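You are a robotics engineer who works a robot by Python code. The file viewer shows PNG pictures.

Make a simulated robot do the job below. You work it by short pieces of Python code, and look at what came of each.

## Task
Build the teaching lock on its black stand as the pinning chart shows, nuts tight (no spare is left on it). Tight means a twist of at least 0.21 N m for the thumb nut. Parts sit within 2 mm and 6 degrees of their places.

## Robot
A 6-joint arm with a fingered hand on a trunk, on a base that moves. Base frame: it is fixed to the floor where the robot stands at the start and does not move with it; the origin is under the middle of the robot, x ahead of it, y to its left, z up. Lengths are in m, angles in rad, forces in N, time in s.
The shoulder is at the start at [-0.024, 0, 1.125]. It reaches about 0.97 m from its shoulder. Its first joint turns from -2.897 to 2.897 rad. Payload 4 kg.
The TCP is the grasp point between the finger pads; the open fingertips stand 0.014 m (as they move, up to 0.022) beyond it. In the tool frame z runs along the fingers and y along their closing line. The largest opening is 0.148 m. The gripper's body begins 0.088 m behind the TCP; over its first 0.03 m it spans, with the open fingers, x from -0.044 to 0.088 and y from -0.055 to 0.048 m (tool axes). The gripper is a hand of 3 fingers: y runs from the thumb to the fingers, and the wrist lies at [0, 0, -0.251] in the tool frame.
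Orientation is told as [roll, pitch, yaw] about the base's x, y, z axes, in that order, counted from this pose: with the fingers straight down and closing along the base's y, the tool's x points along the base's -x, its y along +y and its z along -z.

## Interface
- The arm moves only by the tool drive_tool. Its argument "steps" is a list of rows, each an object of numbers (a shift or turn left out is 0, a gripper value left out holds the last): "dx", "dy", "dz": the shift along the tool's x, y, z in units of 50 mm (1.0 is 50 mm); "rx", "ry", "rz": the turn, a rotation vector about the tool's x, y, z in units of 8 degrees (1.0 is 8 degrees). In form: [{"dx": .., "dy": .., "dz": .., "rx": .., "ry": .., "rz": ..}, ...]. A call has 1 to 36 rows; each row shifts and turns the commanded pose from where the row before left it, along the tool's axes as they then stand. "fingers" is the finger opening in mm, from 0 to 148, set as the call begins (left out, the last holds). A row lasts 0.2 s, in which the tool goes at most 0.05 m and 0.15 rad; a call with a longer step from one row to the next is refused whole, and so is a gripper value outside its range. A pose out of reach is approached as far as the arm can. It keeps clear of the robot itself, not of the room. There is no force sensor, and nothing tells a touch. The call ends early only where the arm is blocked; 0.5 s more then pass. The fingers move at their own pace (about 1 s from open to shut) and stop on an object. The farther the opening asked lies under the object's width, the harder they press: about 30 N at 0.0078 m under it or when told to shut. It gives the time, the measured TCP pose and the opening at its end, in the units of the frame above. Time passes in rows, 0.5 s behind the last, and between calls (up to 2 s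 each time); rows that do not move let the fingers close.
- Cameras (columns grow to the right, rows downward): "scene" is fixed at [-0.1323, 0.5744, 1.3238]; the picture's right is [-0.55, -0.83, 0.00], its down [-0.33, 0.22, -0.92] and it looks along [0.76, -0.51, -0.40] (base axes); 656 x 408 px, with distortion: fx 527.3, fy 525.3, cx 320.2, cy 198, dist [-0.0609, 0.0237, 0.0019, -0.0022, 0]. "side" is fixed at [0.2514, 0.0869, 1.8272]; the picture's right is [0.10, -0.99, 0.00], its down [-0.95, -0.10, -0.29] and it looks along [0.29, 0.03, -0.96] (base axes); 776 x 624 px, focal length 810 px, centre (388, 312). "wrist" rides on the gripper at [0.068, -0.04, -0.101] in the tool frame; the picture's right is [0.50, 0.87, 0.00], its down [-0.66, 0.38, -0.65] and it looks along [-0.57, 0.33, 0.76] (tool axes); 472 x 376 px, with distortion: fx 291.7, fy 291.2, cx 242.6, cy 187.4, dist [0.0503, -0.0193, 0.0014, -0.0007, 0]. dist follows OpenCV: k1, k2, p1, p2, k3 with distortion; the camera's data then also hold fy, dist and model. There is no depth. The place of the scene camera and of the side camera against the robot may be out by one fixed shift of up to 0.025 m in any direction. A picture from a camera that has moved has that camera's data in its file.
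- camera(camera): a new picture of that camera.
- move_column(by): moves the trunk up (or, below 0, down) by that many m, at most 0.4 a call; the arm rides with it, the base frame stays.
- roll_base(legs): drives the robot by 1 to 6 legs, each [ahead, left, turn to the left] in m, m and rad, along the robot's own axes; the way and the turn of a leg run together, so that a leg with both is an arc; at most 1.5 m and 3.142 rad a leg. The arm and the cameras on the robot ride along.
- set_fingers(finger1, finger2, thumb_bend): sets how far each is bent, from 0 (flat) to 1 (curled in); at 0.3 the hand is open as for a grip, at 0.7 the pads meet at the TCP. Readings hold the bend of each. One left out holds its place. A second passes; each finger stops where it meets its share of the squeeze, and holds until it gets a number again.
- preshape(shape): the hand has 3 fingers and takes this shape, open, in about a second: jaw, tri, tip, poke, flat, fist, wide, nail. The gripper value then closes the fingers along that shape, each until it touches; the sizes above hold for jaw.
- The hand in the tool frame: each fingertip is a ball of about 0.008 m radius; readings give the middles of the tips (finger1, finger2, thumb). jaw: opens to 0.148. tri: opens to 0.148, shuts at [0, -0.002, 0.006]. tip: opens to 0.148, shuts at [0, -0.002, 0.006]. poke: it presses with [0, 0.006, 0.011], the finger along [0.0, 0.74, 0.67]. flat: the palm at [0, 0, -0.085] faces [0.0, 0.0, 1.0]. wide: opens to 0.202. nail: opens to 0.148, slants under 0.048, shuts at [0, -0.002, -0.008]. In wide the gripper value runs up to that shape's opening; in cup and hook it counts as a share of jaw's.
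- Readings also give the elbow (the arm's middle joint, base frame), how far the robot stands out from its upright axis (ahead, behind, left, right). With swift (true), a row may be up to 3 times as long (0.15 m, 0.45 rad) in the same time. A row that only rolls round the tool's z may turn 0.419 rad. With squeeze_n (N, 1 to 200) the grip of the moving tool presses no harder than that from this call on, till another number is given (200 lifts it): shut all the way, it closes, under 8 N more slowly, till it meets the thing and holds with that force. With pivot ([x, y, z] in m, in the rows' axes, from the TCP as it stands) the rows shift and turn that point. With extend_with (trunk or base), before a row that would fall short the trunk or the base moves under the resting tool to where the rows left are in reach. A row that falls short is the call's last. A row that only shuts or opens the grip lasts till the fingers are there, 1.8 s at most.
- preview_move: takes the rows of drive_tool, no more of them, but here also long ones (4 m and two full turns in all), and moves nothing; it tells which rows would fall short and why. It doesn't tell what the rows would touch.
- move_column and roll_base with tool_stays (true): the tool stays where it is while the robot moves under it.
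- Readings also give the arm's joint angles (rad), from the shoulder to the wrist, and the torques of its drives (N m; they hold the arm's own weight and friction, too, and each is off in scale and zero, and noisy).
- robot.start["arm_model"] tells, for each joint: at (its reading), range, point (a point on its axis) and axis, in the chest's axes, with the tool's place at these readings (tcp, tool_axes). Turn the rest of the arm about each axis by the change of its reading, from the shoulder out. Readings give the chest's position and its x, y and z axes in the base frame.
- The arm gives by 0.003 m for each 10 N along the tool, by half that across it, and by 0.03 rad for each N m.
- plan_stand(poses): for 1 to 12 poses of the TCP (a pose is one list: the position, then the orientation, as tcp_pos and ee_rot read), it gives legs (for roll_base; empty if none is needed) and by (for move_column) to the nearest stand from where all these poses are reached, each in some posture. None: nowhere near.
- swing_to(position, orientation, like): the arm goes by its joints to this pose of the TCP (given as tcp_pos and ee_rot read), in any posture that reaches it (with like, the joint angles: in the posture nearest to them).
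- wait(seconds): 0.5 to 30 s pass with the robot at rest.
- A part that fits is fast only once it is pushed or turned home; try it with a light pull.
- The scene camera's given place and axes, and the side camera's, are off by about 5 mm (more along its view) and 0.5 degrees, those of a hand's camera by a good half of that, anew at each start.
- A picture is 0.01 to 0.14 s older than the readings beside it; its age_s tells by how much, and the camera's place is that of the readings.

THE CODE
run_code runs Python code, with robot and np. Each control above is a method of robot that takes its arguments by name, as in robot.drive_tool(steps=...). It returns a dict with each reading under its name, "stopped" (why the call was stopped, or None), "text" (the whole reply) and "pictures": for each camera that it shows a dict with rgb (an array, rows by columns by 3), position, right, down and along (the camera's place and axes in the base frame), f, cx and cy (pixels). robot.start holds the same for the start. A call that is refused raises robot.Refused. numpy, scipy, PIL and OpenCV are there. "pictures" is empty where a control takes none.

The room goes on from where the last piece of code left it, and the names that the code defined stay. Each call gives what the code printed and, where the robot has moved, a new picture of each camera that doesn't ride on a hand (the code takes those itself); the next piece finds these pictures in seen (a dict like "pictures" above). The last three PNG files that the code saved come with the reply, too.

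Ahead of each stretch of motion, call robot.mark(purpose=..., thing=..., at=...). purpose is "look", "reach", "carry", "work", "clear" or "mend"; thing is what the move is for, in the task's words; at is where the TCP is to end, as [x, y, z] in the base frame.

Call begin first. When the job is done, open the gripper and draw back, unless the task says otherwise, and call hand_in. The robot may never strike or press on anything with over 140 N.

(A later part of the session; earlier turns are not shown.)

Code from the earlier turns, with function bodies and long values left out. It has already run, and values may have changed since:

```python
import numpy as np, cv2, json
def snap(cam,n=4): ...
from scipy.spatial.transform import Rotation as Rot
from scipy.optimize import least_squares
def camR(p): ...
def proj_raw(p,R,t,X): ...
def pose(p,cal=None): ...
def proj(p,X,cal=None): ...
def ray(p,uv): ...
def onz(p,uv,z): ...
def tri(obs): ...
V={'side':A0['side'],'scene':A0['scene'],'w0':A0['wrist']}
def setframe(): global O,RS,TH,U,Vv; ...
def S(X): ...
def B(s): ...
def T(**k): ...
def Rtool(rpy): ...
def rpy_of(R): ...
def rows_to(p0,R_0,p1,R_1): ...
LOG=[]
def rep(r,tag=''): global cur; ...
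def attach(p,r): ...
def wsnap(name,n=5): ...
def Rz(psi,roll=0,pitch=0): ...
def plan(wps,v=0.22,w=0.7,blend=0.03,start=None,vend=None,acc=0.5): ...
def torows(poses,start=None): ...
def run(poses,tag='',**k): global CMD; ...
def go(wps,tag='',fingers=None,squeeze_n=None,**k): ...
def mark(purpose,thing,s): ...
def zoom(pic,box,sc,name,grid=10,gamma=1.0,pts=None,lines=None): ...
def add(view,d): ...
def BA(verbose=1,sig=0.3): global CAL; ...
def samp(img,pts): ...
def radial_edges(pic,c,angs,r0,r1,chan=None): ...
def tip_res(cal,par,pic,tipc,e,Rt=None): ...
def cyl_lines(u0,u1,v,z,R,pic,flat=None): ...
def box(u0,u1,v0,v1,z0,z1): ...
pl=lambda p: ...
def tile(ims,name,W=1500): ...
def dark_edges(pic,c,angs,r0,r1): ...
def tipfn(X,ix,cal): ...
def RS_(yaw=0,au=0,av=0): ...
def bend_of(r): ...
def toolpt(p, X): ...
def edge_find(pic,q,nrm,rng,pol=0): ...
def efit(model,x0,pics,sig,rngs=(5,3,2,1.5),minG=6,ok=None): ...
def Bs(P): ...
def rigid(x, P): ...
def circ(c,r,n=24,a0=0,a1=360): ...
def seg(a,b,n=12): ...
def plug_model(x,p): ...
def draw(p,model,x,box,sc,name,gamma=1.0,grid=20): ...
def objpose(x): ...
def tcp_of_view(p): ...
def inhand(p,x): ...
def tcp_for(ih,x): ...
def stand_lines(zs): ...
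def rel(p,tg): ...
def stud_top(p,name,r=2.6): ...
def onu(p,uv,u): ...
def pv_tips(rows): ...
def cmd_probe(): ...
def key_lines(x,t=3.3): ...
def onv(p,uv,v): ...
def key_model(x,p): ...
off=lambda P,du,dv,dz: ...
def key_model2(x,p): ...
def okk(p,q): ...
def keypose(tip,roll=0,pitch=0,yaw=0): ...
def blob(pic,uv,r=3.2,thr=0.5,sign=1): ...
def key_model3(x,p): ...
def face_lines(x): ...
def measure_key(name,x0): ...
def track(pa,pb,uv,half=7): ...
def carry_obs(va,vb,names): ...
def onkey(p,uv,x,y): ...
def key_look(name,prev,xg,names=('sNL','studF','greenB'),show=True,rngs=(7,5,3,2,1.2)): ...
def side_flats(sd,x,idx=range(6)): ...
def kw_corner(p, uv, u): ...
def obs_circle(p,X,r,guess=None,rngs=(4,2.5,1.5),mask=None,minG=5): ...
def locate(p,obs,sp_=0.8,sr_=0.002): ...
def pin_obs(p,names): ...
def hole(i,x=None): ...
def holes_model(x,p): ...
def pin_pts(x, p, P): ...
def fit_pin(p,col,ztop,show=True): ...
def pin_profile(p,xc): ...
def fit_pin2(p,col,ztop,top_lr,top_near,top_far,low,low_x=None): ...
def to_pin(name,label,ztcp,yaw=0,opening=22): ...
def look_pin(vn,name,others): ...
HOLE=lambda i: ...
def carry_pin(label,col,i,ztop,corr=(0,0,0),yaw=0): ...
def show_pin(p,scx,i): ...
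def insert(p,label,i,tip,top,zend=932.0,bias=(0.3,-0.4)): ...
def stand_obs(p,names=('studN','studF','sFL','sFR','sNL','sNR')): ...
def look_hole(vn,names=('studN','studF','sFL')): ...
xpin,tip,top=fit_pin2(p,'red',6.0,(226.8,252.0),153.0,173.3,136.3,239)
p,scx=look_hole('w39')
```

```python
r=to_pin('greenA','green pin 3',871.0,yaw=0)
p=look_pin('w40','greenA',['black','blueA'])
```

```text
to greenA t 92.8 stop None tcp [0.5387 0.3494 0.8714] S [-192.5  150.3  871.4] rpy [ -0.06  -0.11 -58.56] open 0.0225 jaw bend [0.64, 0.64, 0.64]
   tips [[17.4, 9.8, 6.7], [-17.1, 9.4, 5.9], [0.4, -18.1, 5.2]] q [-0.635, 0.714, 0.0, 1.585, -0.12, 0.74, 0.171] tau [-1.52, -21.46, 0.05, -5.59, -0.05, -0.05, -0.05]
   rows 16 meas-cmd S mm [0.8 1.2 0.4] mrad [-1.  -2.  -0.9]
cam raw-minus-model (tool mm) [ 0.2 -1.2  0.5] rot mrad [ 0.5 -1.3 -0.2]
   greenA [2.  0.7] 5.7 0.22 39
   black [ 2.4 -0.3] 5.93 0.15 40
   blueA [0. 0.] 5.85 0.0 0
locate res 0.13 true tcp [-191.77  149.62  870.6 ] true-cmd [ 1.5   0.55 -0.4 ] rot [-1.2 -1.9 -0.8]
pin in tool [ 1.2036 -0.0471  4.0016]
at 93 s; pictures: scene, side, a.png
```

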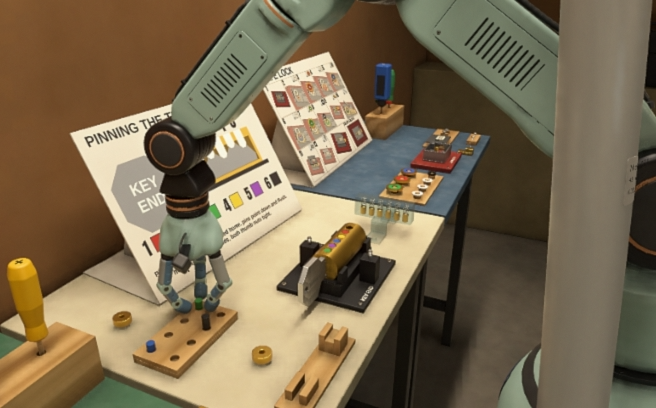

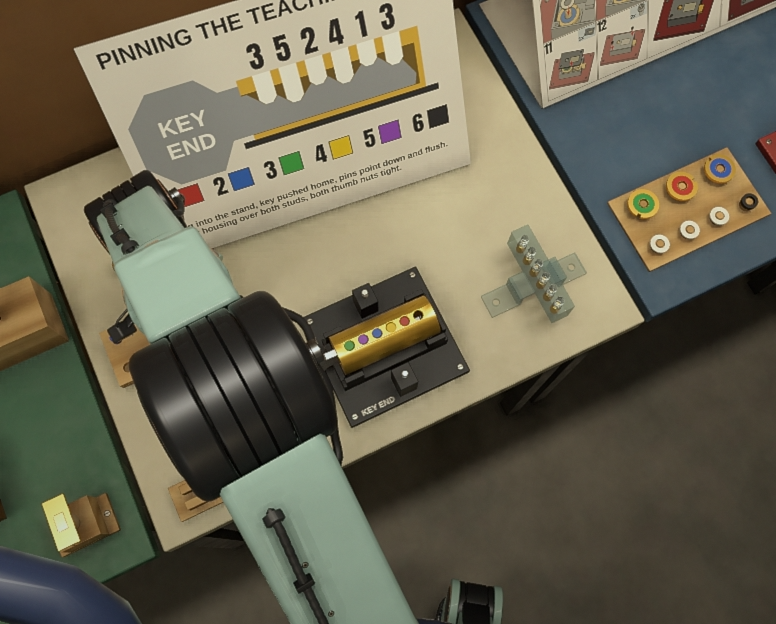

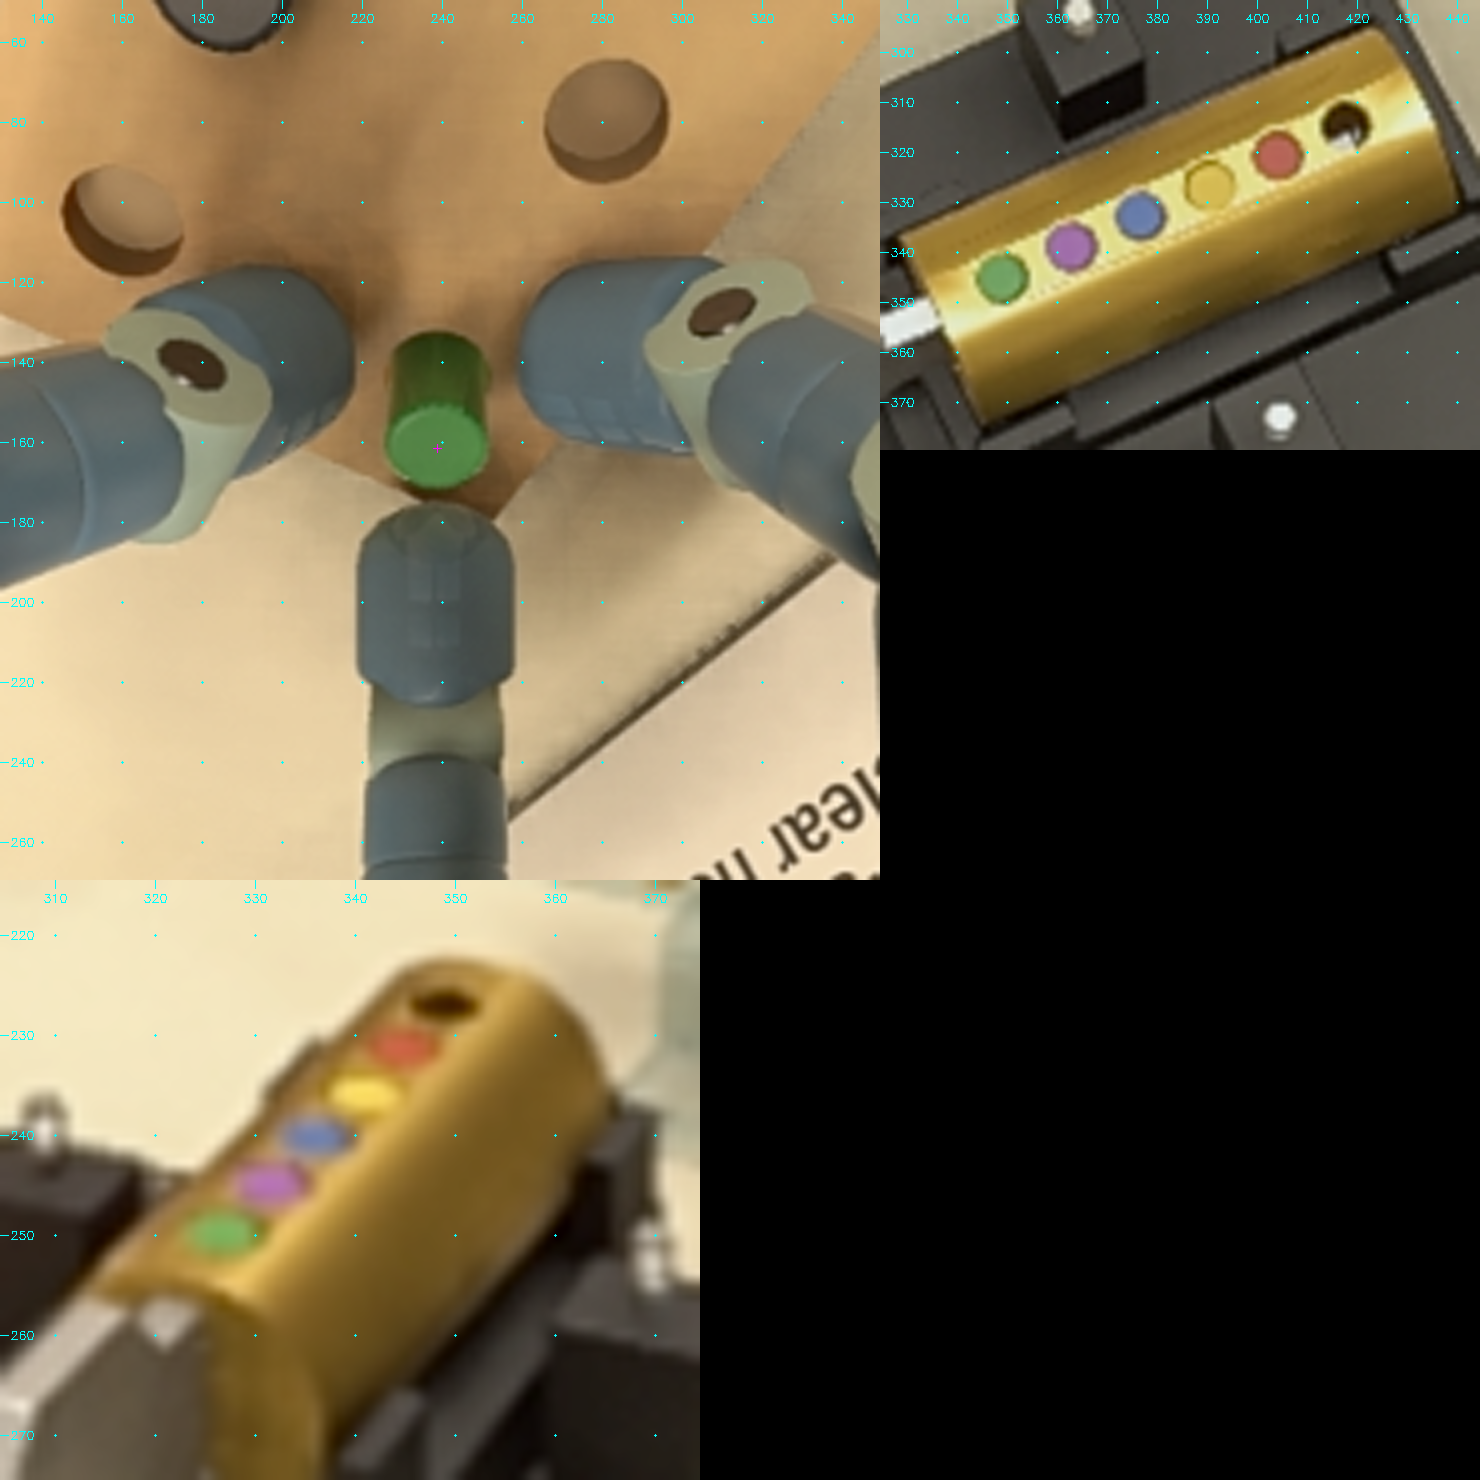

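```python
SD1=snap('side',10); SC1=snap('scene',10)
r=carry_pin('green pin 3','green',5,3.3,corr=(-1.2,0.1,0.2),yaw=0)
p,scx=look_hole('w41',('studN','studF','sFR','sNR')); show_pin(p,scx,5)
```

```text
green pin 3 over hole 6 t 97.1 stop None tcp [0.5335 0.0691 0.945 ] S [ 43.8  -0.6 945. ] rpy [  0.    -0.11 -58.56] open 0.008 jaw bend [0.68, 0.68, 0.67]
   tips [[10.4, 6.2, 5.9], [-9.9, 5.9, 6.4], [-0.1, -12.1, 6.0]] q [-0.113, 0.34, 0.0, 1.993, -0.026, 0.675, -0.417] tau [-1.11, -15.68, -0.21, -5.04, -0.11, -0.05, 0.05]
   rows 19 meas-cmd S mm [ 0.5 -0.1 -0.3] mrad [-0.  -2.  -0.9]
cam raw-minus-model (tool mm) [-1.2 -1.2 -0.6] rot mrad [ 1.4 -0.  -0.4]
   studF [374.8 106.1] [1.4 0.6] 3.49 0.59 40
   sFR [293.4 153.8] [-0.6 -1. ] 3.93 0.24 15
   sNR [129.4  70.6] [0.2 0.2] 3.27 0.09 40
at 97 s; pictures: scene, side, a.png
```

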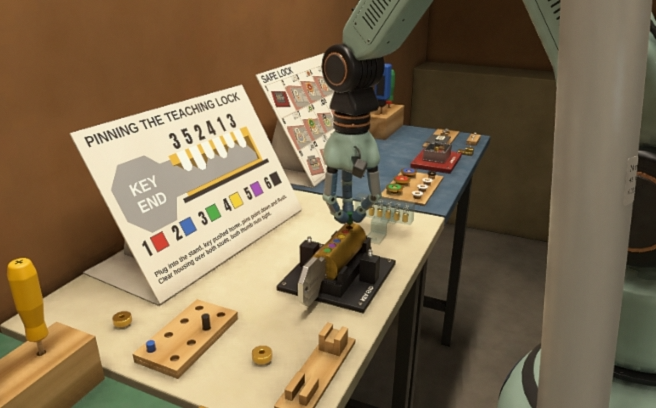

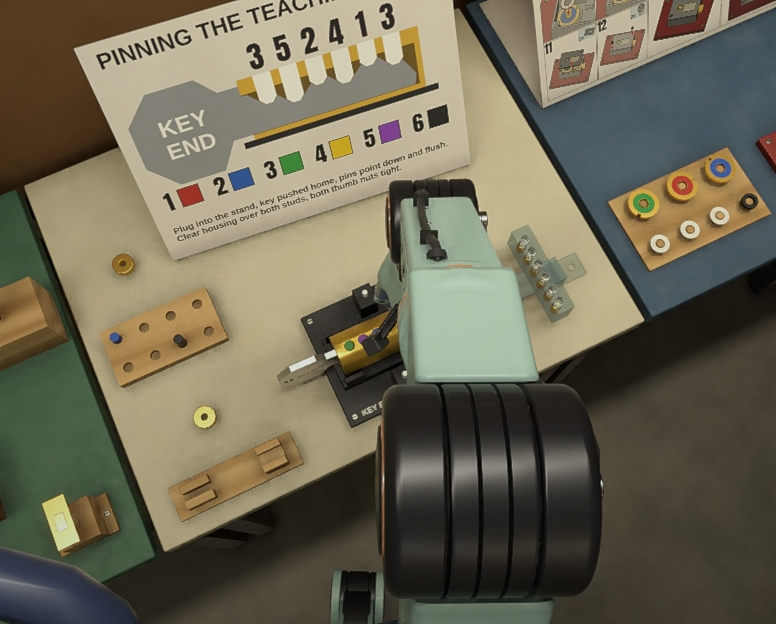

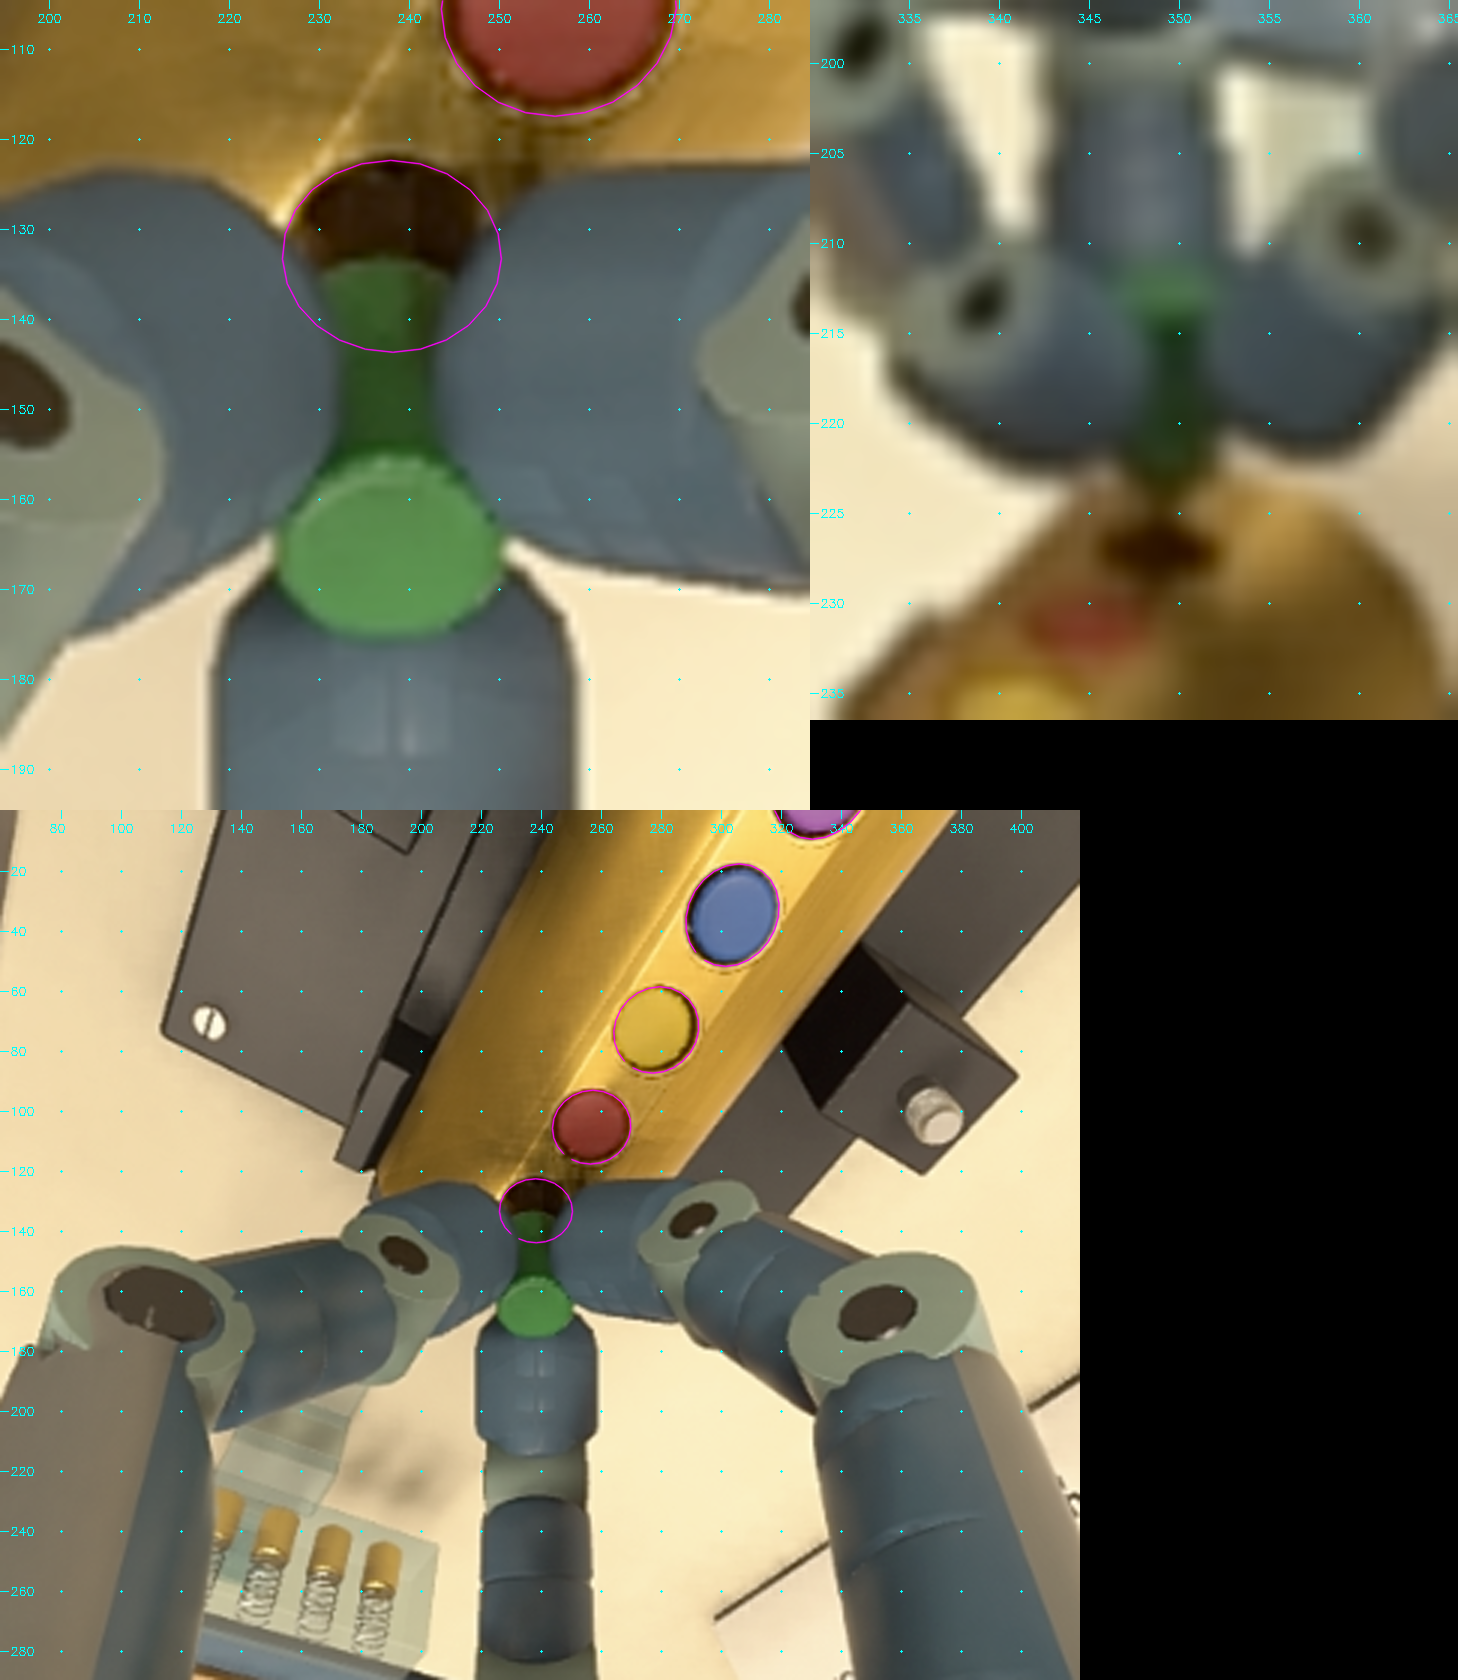

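```python
locate(p,{'sNR':np.array([129.4,70.6]),'studF':np.array([373.9,105.8])})
xpin,tip,top=fit_pin2(p,'green',3.0,(225.0,250.8),155.0,175.5,133.0,237.8)
print(HOLE(5), proj(scx,np.array([B(tip),B(top),B(HOLE(5))])))
r=insert(p,'green pin 3',5,tip,top,zend=931.3,bias=(-0.1,0.2))
p,scx=look_hole('w42',('studF','sFR','sNR')); show_pin(p,scx,5)
```

```text
locate res 0.02 true tcp [ 43.87  -0.81 944.81] true-cmd [ 0.52 -0.27 -0.49] rot [-0. -2. -1.]
pin [-0.1   0.14  2.73  0.08 -1.04] res [-0.4  0.4 -0.7  0.5 -0.5  0.  -0.5  0.3 -0.2  0.  -0.1] tip [ 44.43  -0.7  919.99] top [ 43.98  -0.66 942.09]
[ 44.25    -0.5329 913.9   ] [[349.1304 224.1278]
 [349.3117 212.7865]
 [348.9252 227.266 ]]
offset [-0.18  0.16] corr [-0.15  0.35]
green pin 3 into hole t 98.4 stop None tcp [0.5359 0.0698 0.9316] S [ 44.5   1.8 931.6] rpy [  0.    -0.11 -58.56] open 0.0082 jaw bend [0.68, 0.68, 0.67]
   tips [[9.6, 4.6, 6.1], [-9.9, 5.9, 6.4], [-0.1, -12.1, 6.0]] q [-0.113, 0.367, 0.0, 1.998, -0.028, 0.644, -0.414] tau [-0.51, -15.66, -0.04, -5.26, 0.04, 0.0, -0.05]
   rows 6 meas-cmd S mm [1.3 2.  0.8] mrad [-0.  -2.  -0.9]
cam raw-minus-model (tool mm) [ 0.2 -3.2 -0.8] rot mrad [ 1.5 -1.1  0.8]
   studF [382.5 117.5] [2.3 3.1] 3.14 0.29 40
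   sFR [292.3 163.3] [-2.   0.6] 3.92 0.23 13
   sNR [122.4  77.7] [3.  2.5] 3.22 0.12 40
locate res 0.08 true tcp [ 44.12   0.39 930.61] true-cmd [ 0.91  0.57 -0.17] rot [-0.5 -2.2 -0.5]
at 98 s; pictures: scene, side, a.png
```

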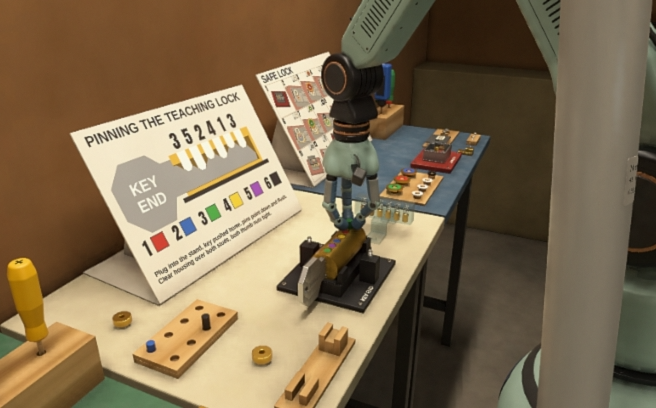

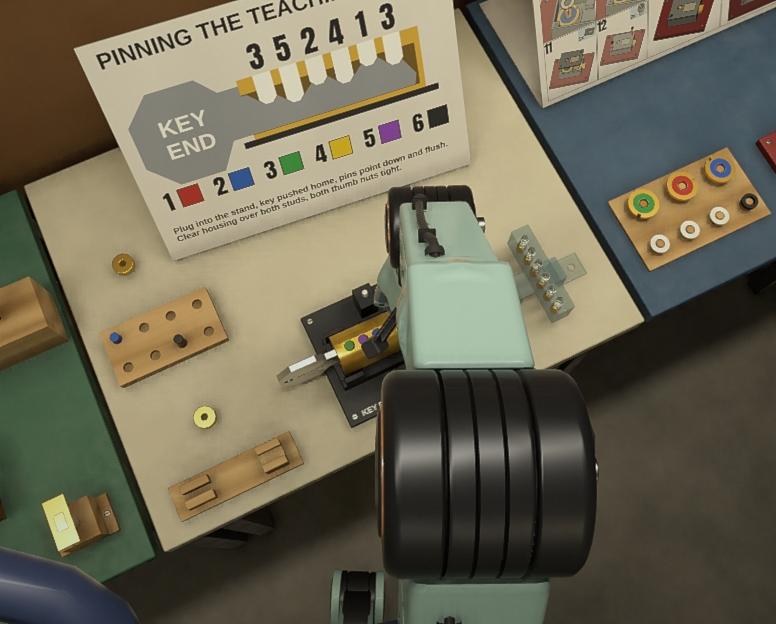

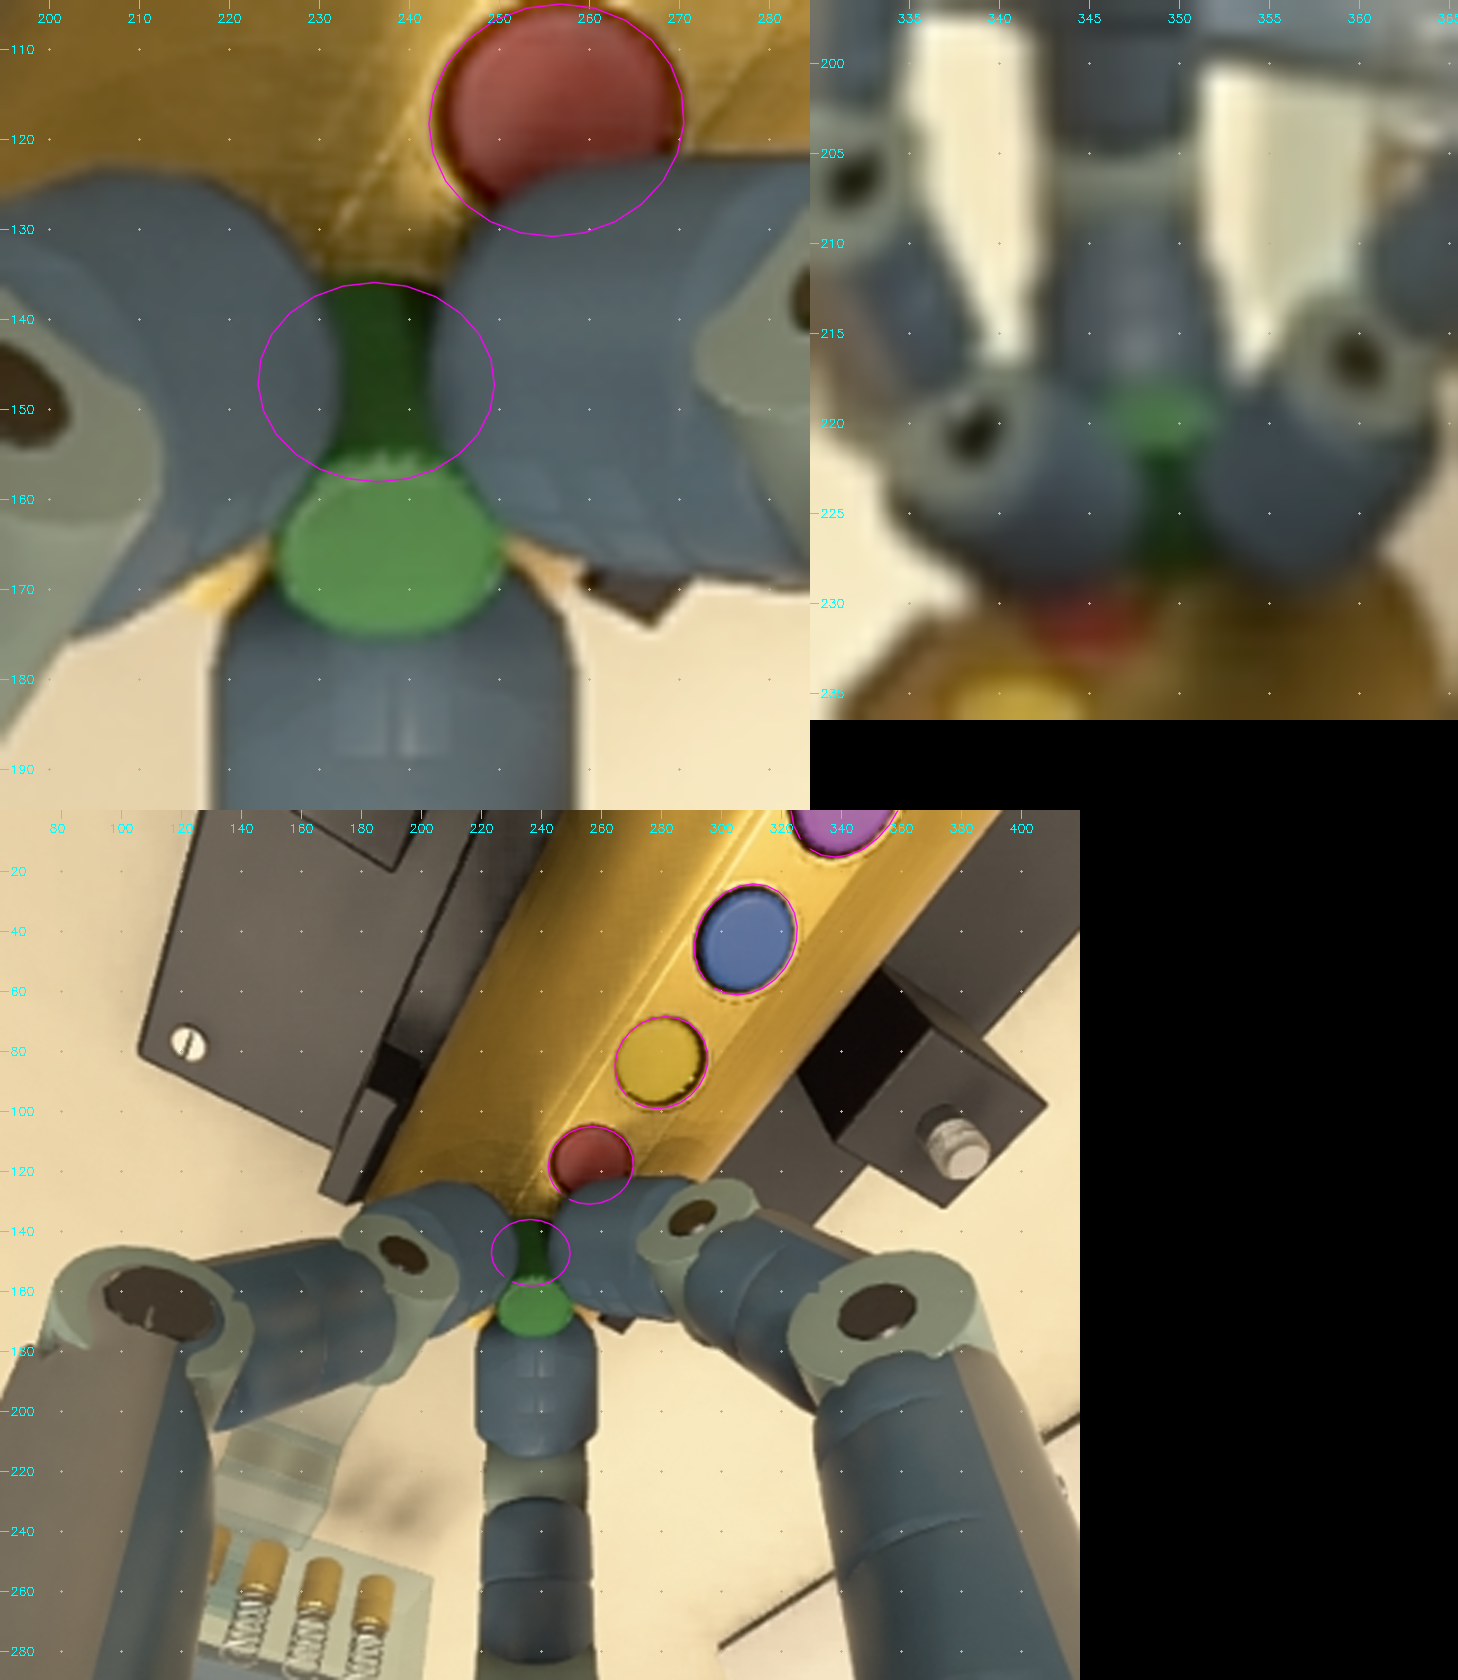

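```python
def hmodel(c=(211.4,-10),zt=838,yaw=0,barw=12,barl=60,z0=23,z1=65,bw=35,bl=15,bz=31,fl=71,ft=4):
    def bx(u0,u1,v0,v1,za,zb):
        P=np.array([[u,v,z] for u in(u0,u1) for v in(v0,v1) for z in(za,zb)],float)
        E=[(0,1),(2,3),(4,5),(6,7),(0,2),(1,3),(4,6),(5,7),(0,4),(1,5),(2,6),(3,7)]
        return [P[list(e)] for e in E]
    Ls=bx(-barw,barw,-barl,barl,z0,z1)+bx(-bw,bw,-bl,bl,0,bz)+bx(-fl,-bw,-bl,bl,0,ft)+bx(bw,fl,-bl,bl,0,ft)
    Rz=Rot.from_euler('z',yaw,degrees=True).as_matrix()
    return [L_@Rz.T+[c[0],c[1],zt] for L_ in Ls]
Lm=hmodel()
tile([zoom(SD1,(470,215,600,335),5.7,None,gamma=0.9),zoom(SD1,(470,215,600,335),5.7,None,gamma=0.9,lines=Lm),zoom(SC1,(345,185,425,250),9,None),zoom(SC1,(345,185,425,250),9,None,lines=Lm)],'a.png')
tile([zoom(V['w42'],(90,170,240,320),5,None),zoom(V['w42'],(90,170,240,320),5,None,lines=Lm),zoom(V['w35'],(90,170,240,320),5,None),zoom(V['w35'],(90,170,240,320),5,None,lines=Lm)],'b.png')
```

```text
at 98 s; pictures: a.png, b.png
```

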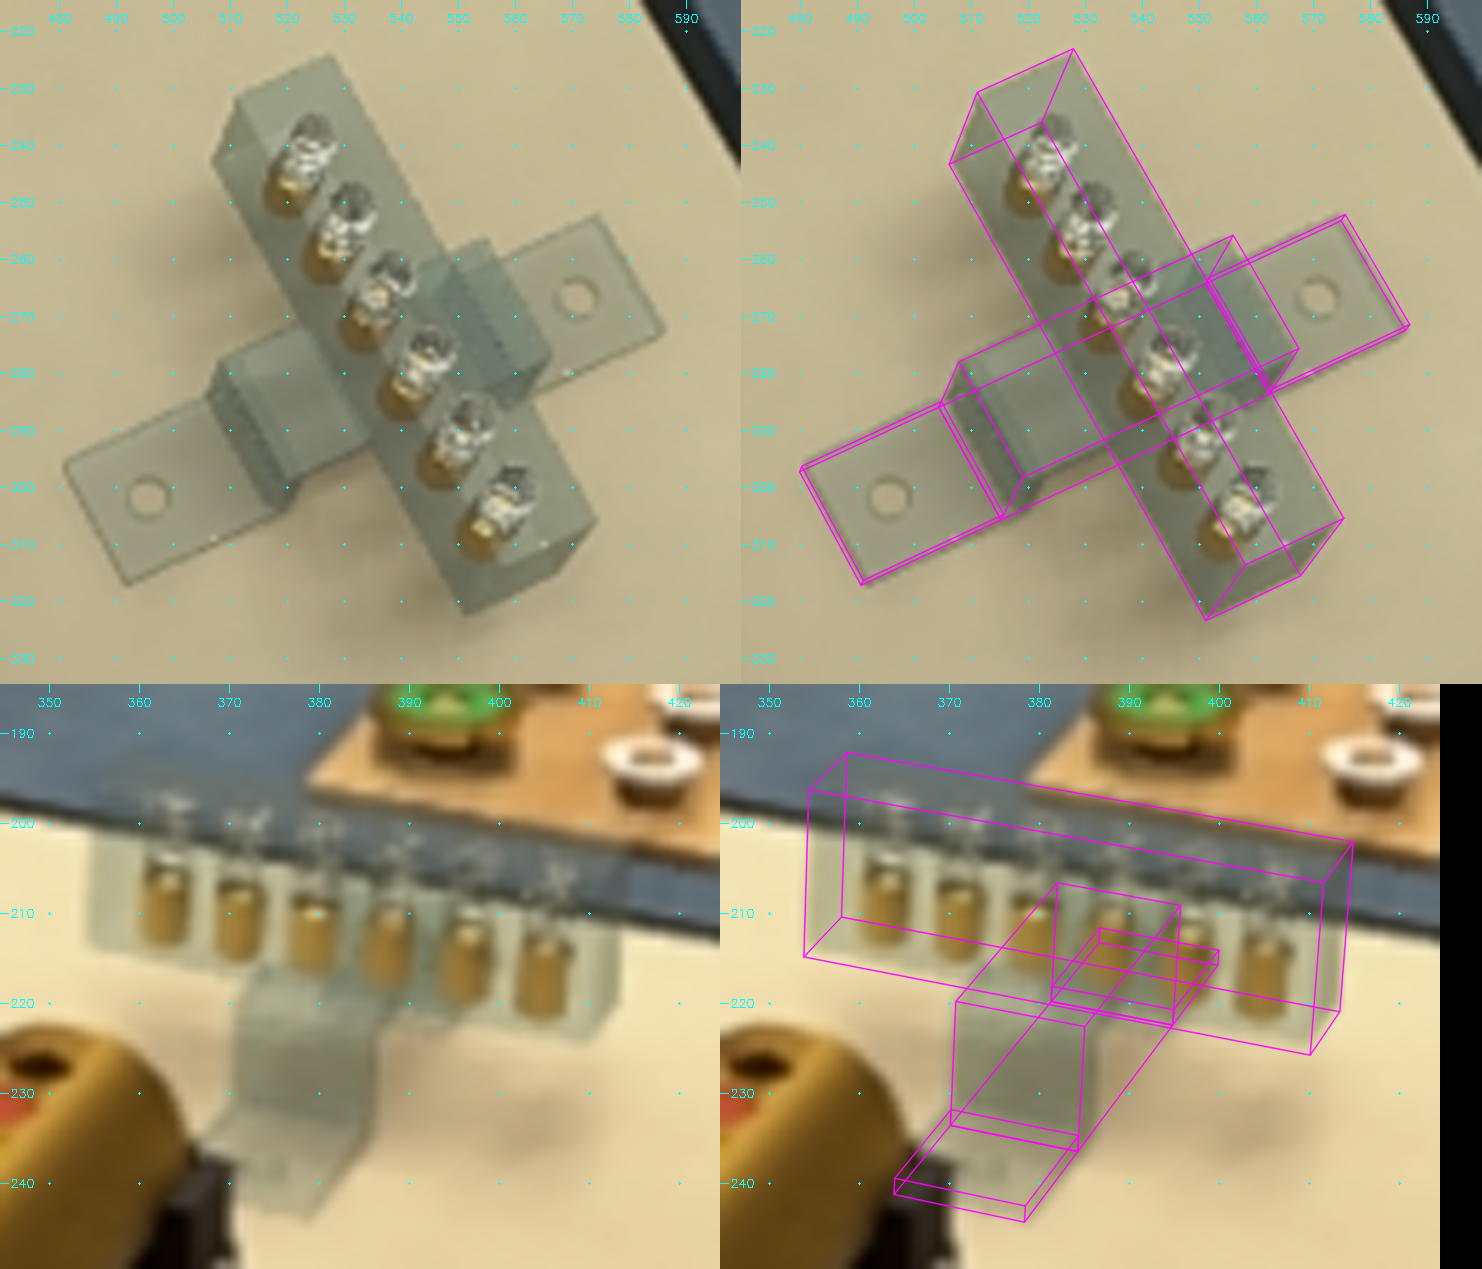

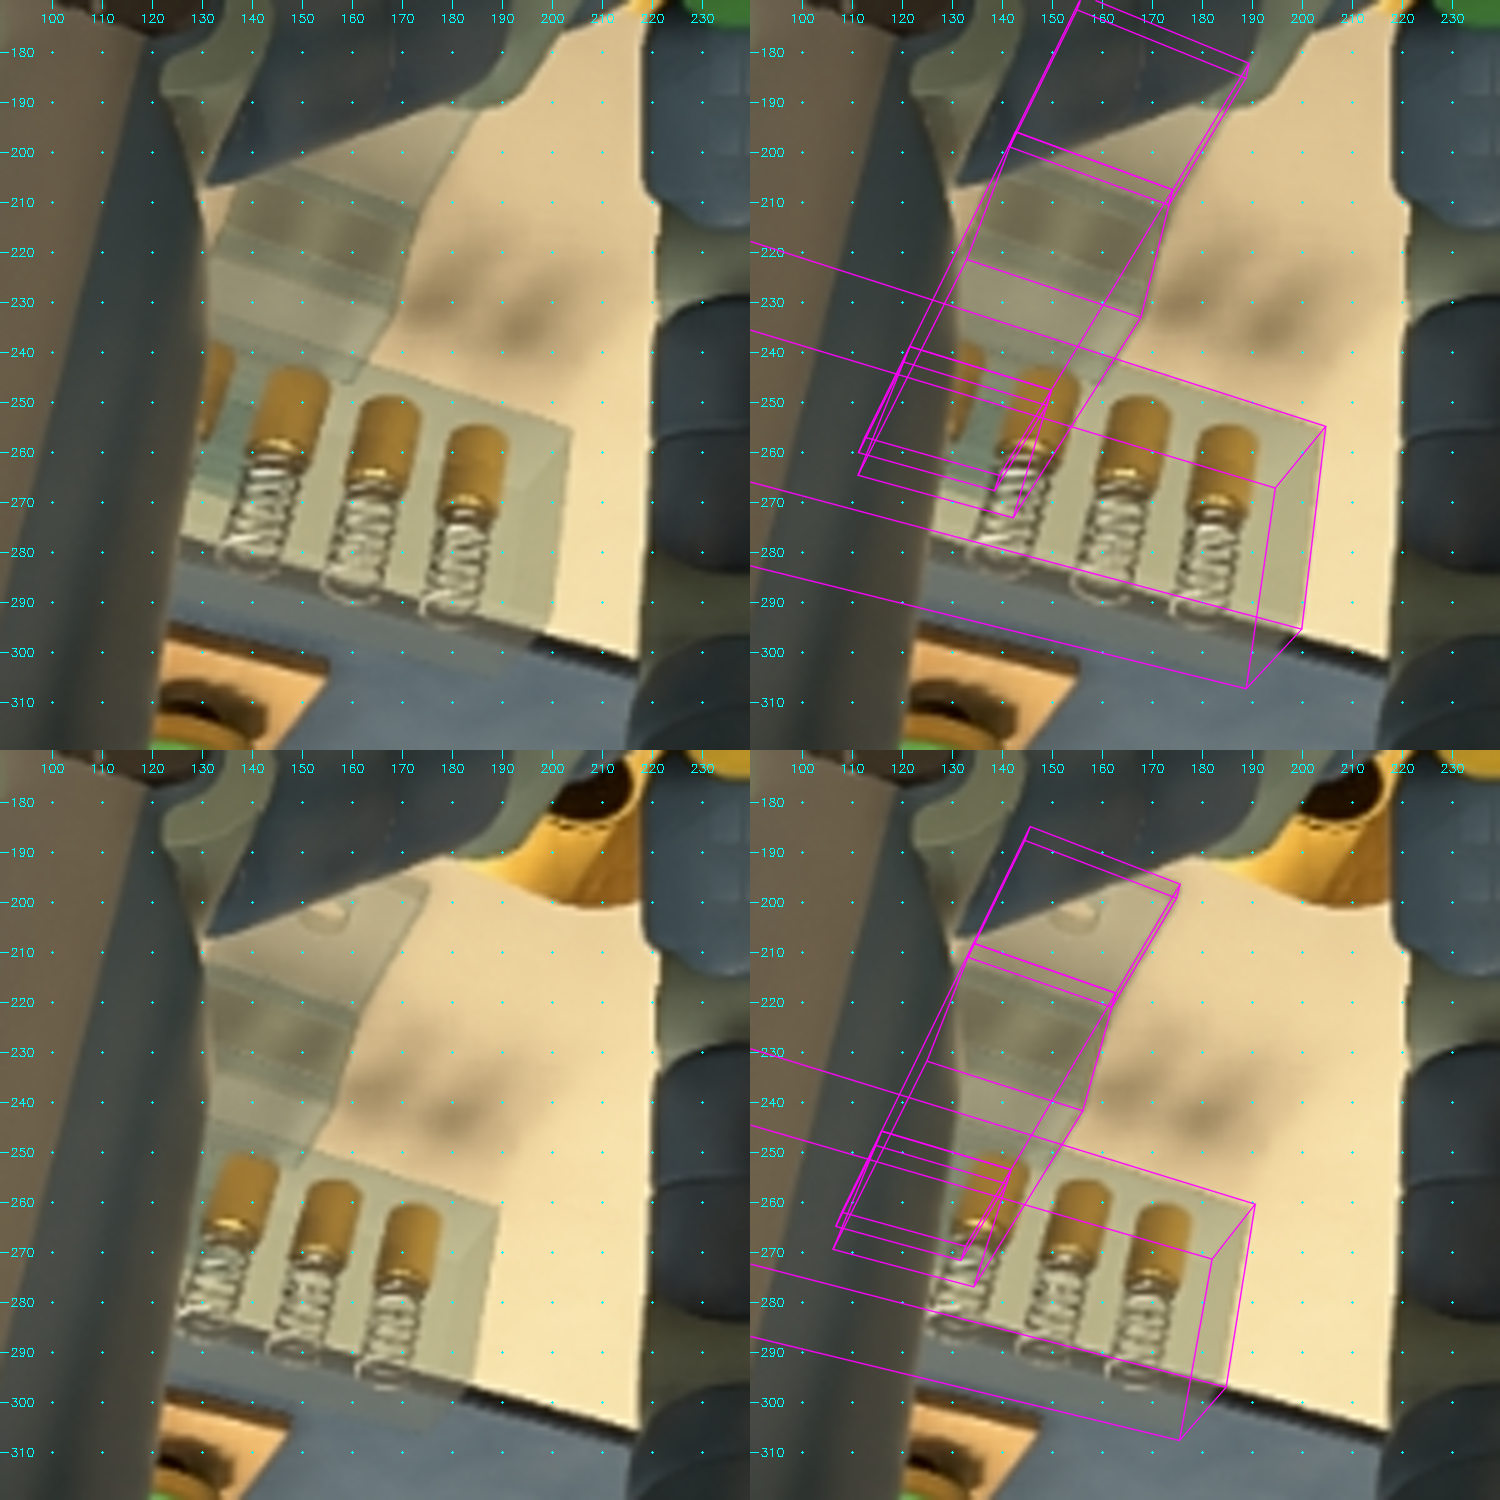

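```python
for tag,r_ in LOG:
    t=np.array(r_['fingertips'])*1000
    print(tag[:22].ljust(22),r_['shape'],r_['bend'],np.round(np.hypot(t[:,0],t[:,1]),1),np.round(t[:,2],1),np.round(np.degrees(np.arctan2(t[:,1],t[:,0])),0))
print(robot.start.keys())
```

```text
jaw [0.3, 0.3, 0.3] [82.4 82.  82.2] [6.  5.6 6.7] [ 30. 150. -90.]
hover plug             jaw [0.46, 0.46, 0.46] [52.1 51.8 52.4] [6.5 6.1 6.5] [ 30. 150. -90.]
down plug              jaw [0.43, 0.43, 0.44] [58.2 57.2 57.7] [5.9 6.2 5.8] [ 30. 150. -89.]
grip plug              fingers [0.66, 0.66, 0.49] [16.1 17.  51.8] [4.3 4.7 8. ] [ 29. 149. -89.]
plug over stand        fingers [0.66, 0.66, 0.49] [16.5 17.8 53.4] [3.1 2.5 7.9] [ 26. 156. -90.]
plug down              fingers [0.66, 0.66, 0.49] [16.5 17.8 53.4] [3.1 2.5 7.9] [ 26. 156. -90.]
release plug           fingers [0.55, 0.55, 0.44] [34.  35.4 58.6] [7.7 5.7 6.9] [ 28. 150. -90.]
hover key              fingers [0.55, 0.55, 0.45] [35.5 36.6 58.4] [5.4 4.9 6.2] [ 30. 149. -90.]
down key               jaw [0.63, 0.63, 0.62] [21.6 21.5 21.8] [5.6 5.9 6.9] [ 30. 149. -91.]
grip key               fingers [0.61, 0.61, 0.74] [25.6 25.4  0.8] [6.  6.5 2. ] [ 41. 138. -67.]
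key before plug        fingers [0.59, 0.59, 0.84] [29.9 29.1  4.6] [ 8.   6.3 -0.3] [ 47. 129.  89.]
key entry              fingers [0.59, 0.59, 0.86] [29.9 28.5  5.4] [ 8.   6.8 -1. ] [ 47. 133.  95.]
key at mouth           fingers [0.59, 0.59, 0.86] [29.9 29.5  5.4] [ 8.   7.2 -1. ] [ 47. 134.  95.]
key shift              fingers [0.59, 0.59, 0.85] [30.4 29.5  5.7] [ 7.   7.2 -1.1] [ 48. 134.  85.]
key in 14              fingers [0.57, 0.6, 0.86] [32.8 27.8  7. ] [ 6.1  5.6 -1.9] [ 46. 128.  88.]
ease                   fingers [0.57, 0.6, 0.86] [32.8 27.8  7. ] [ 6.1  5.6 -1.9] [ 46. 128.  88.]
level                  fingers [0.57, 0.6, 0.86] [31.6 27.8  7. ] [ 6.6  5.6 -1.9] [ 46. 128.  88.]
line up                fingers [0.57, 0.6, 0.87] [31.6 28.7  5.3] [ 6.6  6.3 -2.9] [ 46. 129.  85.]
key in                 fingers [0.57, 0.6, 0.87] [31.6 28.7  5.3] [ 6.6  6.3 -2.9] [ 46. 129.  85.]
key slide              fingers [0.57, 0.6, 0.87] [31.6 28.7  6.3] [ 6.6  6.3 -2.1] [ 46. 129.  85.]
key home               fingers [0.57, 0.6, 0.87] [32.6 28.7  6.3] [ 6.8  6.3 -2.1] [ 47. 129.  85.]
hover green            jaw [0.58, 0.58, 0.58] [30.1 30.1 30.1] [5.8 6.  6. ] [ 29. 151. -90.]
down green             jaw [0.65, 0.65, 0.64] [18.3 19.  19.9] [6.7 5.6 6.4] [ 28. 150. -91.]
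grip green             jaw [0.68, 0.68, 0.68] [11.6 12.1 11.3] [5.8 6.1 5.7] [ 30. 148. -88.]
green over hole 1      jaw [0.68, 0.68, 0.67] [11.6 12.1 11.3] [5.8 6.1 5.3] [ 30. 148. -91.]
green into hole 1      jaw [0.68, 0.68, 0.67] [11.6 11.3 11.3] [5.8 5.8 5.3] [ 30. 153. -91.]
to purple              jaw [0.64, 0.64, 0.64] [19.9 19.1 19.5] [6.  5.6 5.4] [ 30. 153. -91.]
purple pin 5 over hole jaw [0.68, 0.68, 0.67] [12.3 10.6 11.4] [5.6 6.6 5.6] [ 25. 149. -89.]
purple into hole       jaw [0.68, 0.69, 0.67] [12.3 10.6 11.4] [5.6 6.6 5.6] [ 25. 149. -89.]
to blueB               jaw [0.64, 0.64, 0.63] [19.6 19.2 18.3] [6.7 6.4 5.3] [ 26. 149. -91.]
blue pin 2 over hole 3 jaw [0.69, 0.68, 0.67] [10.6 12.1 12.2] [5.3 5.6 6.2] [ 27. 153. -89.]
blue pin 2 into hole   jaw [0.69, 0.69, 0.67] [11.2 12.  12.2] [5.4 5.1 6.2] [ 28. 151. -89.]
seat blue              jaw [0.69, 0.68, 0.67] [ 9.6 11.9 13.1] [5.2 5.1 5.7] [ 23. 154. -89.]
to yellow              jaw [0.64, 0.64, 0.64] [19.3 19.3 18.5] [6.1 5.6 6.2] [ 29. 149. -89.]
yellow pin 4 over hole jaw [0.68, 0.68, 0.67] [12.6 11.8 12.1] [6.1 6.2 6.1] [ 33. 150. -91.]
yellow pin 4 into hole jaw [0.68, 0.68, 0.67] [10.5 11.4 12.1] [6.  6.1 6.1] [ 27. 155. -91.]
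to red                 jaw [0.64, 0.64, 0.64] [19.4 19.5 19.7] [5.8 5.4 6.6] [ 29. 149. -90.]
red pin 1 over hole 5  jaw [0.68, 0.68, 0.68] [11.9 12.4 11.2] [5.9 5.7 6. ] [ 33. 151. -87.]
red pin 1 into hole    jaw [0.68, 0.68, 0.68] [10.8 12.6 11.2] [6.3 5.4 6. ] [ 29. 150. -87.]
to greenA              jaw [0.64, 0.64, 0.64] [20.  19.5 18.1] [6.7 5.9 5.2] [ 29. 151. -89.]
green pin 3 over hole  jaw [0.68, 0.68, 0.67] [12.1 11.5 12.1] [5.9 6.4 6. ] [ 31. 149. -90.]
green pin 3 into hole  jaw [0.68, 0.68, 0.67] [10.6 11.5 12.1] [6.1 6.4 6. ] [ 26. 149. -90.]
dict_keys(['stopped', 'text', 'clock', 'tcp_pos', 'ee_rot', 'opening', 'shape', 'bend', 'fingertips', 'joint angles', 'joint torques', 'elbow', 'trunk travel left (down, up)', 'robot x, y, heading', 'stands out', 'chest position', 'chest axes', 'pictures', 'arm_model'])
at 98 s; pictures: none, as the robot has not moved
```

```python
def hpts(x):
    cu,cv,yaw,barw,barl,z0,z1,bw,bl,bz,fl,ft,hd=x
    P={'bar_tFL':(-barw,barl,z1),'bar_tFR':(barw,barl,z1),'bar_bFL':(-barw,barl,z0),'bar_tNR':(barw,-barl,z1),'bar_bNR':(barw,-barl,z0),'bar_bNL':(-barw,-barl,z0),'bar_tNL':(-barw,-barl,z1),
       'fl_FL':(-fl,bl,ft),'fl_NL':(-fl,-bl,0),'fl_FR':(fl,bl,ft),'fl_NR':(fl,-bl,ft/2),'br_tFL':(-bw,bl,bz),'br_tFR':(bw,bl,bz),'br_tNR':(bw,-bl,bz),'br_tNL':(-bw,-bl,bz),'br_bNL':(-bw,-bl,0),'br_fFL':(-bw,bl,ft),'hL':(-hd,0,ft/2),'hR':(hd,0,ft/2),'fl_bFL':(-fl,bl,0)}
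    Rz=Rot.from_euler('z',yaw,degrees=True).as_matrix()
    return {k:B(Rz@np.array(v)+[cu,cv,838]) for k,v in P.items()}
ob=[(SD1,'bar_tFL',(510.8,231.7)),(SD1,'bar_tFR',(527.5,224.0)),(SD1,'bar_bFL',(506.5,242.5)),(SD1,'bar_tNR',(574.3,305.7)),(SD1,'bar_bNR',(567.3,314.8)),(SD1,'bar_bNL',(551.3,322.7)),
(SD1,'fl_FL',(480.6,296.0)),(SD1,'fl_NL',(491.5,317.3)),(SD1,'fl_FR',(574.5,252.0)),(SD1,'fl_NR',(586.4,272.0)),(SD1,'br_tFL',(507.7,278.0)),(SD1,'br_tFR',(554.8,256.2)),(SD1,'br_tNR',(566.5,276.5)),(SD1,'br_tNL',(519.5,298.5)),(SD1,'hL',(495.4,301.8)),(SD1,'hR',(570.7,266.9)),
(SC1,'bar_bFL',(354.0,213.9)),(SC1,'bar_bNL',(409.8,224.5)),(SC1,'bar_bNR',(413.3,220.3)),(SC1,'fl_NL',(379.2,244.3)),(SC1,'br_bNL',(386,235)),
(V['w42'],'bar_bFL',(204,255.3)),(V['w42'],'bar_tFL',(199.5,293.5)),(V['w42'],'bar_tFR',(189.5,304.5)),(V['w42'],'br_tFL',(168,232.8)),(V['w42'],'br_fFL',(173.3,212.3)),
(V['w35'],'bar_bFL',(189.6,261)),(V['w35'],'bar_tFL',(184,295.5)),(V['w35'],'bar_tFR',(176,305)),(V['w35'],'br_tFL',(156,241.5)),(V['w35'],'fl_bFL',(175.7,197))]
x0=np.array([211.4,-10,0,12,60,23,65,35,15,31,71,4,56])
def f(x):
    P=hpts(x); return np.r_[np.concatenate([proj(p_,P[n])[0]-uv for p_,n,uv in ob])/0.5,(x-x0)/5]
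s=least_squares(f,x0,loss='soft_l1'); XH=s.x
print(dict(zip('cu cv yaw barw barl z0 z1 bw bl bz fl ft hd'.split(),np.round(s.x,2))))
print(np.round(s.fun[:-13].reshape(-1,2)*0.5,1).tolist())
tile([zoom(V['w30'],(300,190,380,270),9,None,gamma=0.8),zoom(SC1,(245,340,280,372),20,None,grid=5),zoom(SC1,(105,305,140,337),20,None,grid=5),zoom(SD1,(188,400,222,434),20,None,grid=5)],'a.png')
```

```text
{'cu': np.float64(211.29), 'cv': np.float64(-10.02), 'yaw': np.float64(0.17), 'barw': np.float64(11.4), 'barl': np.float64(59.65), 'z0': np.float64(24.21), 'z1': np.float64(63.16), 'bw': np.float64(33.97), 'bl': np.float64(15.54), 'bz': np.float64(30.03), 'fl': np.float64(70.12), 'ft': np.float64(5.09), 'hd': np.float64(55.96)}
[[0.2, -0.3], [-0.5, 0.0], [-0.1, 0.6], [0.0, 0.0], [-0.0, 0.3], [0.2, -0.1], [-0.1, -0.5], [-0.2, 0.1], [0.1, -0.4], [-0.4, 0.2], [0.3, -0.4], [-0.2, -0.3], [0.1, -0.0], [0.2, 0.1], [0.2, 0.1], [0.0, -0.3], [0.0, 0.3], [0.2, 0.5], [-0.2, 0.1], [-0.4, -0.2], [-1.3, 1.3], [-0.1, 0.5], [-0.1, -0.2], [-0.5, 0.2], [-0.1, -0.0], [-0.2, -0.3], [0.2, 0.2], [0.4, -0.4], [-0.4, 0.3], [0.3, -0.1], [-0.3, -0.2]]
at 98 s; pictures: a.png
```

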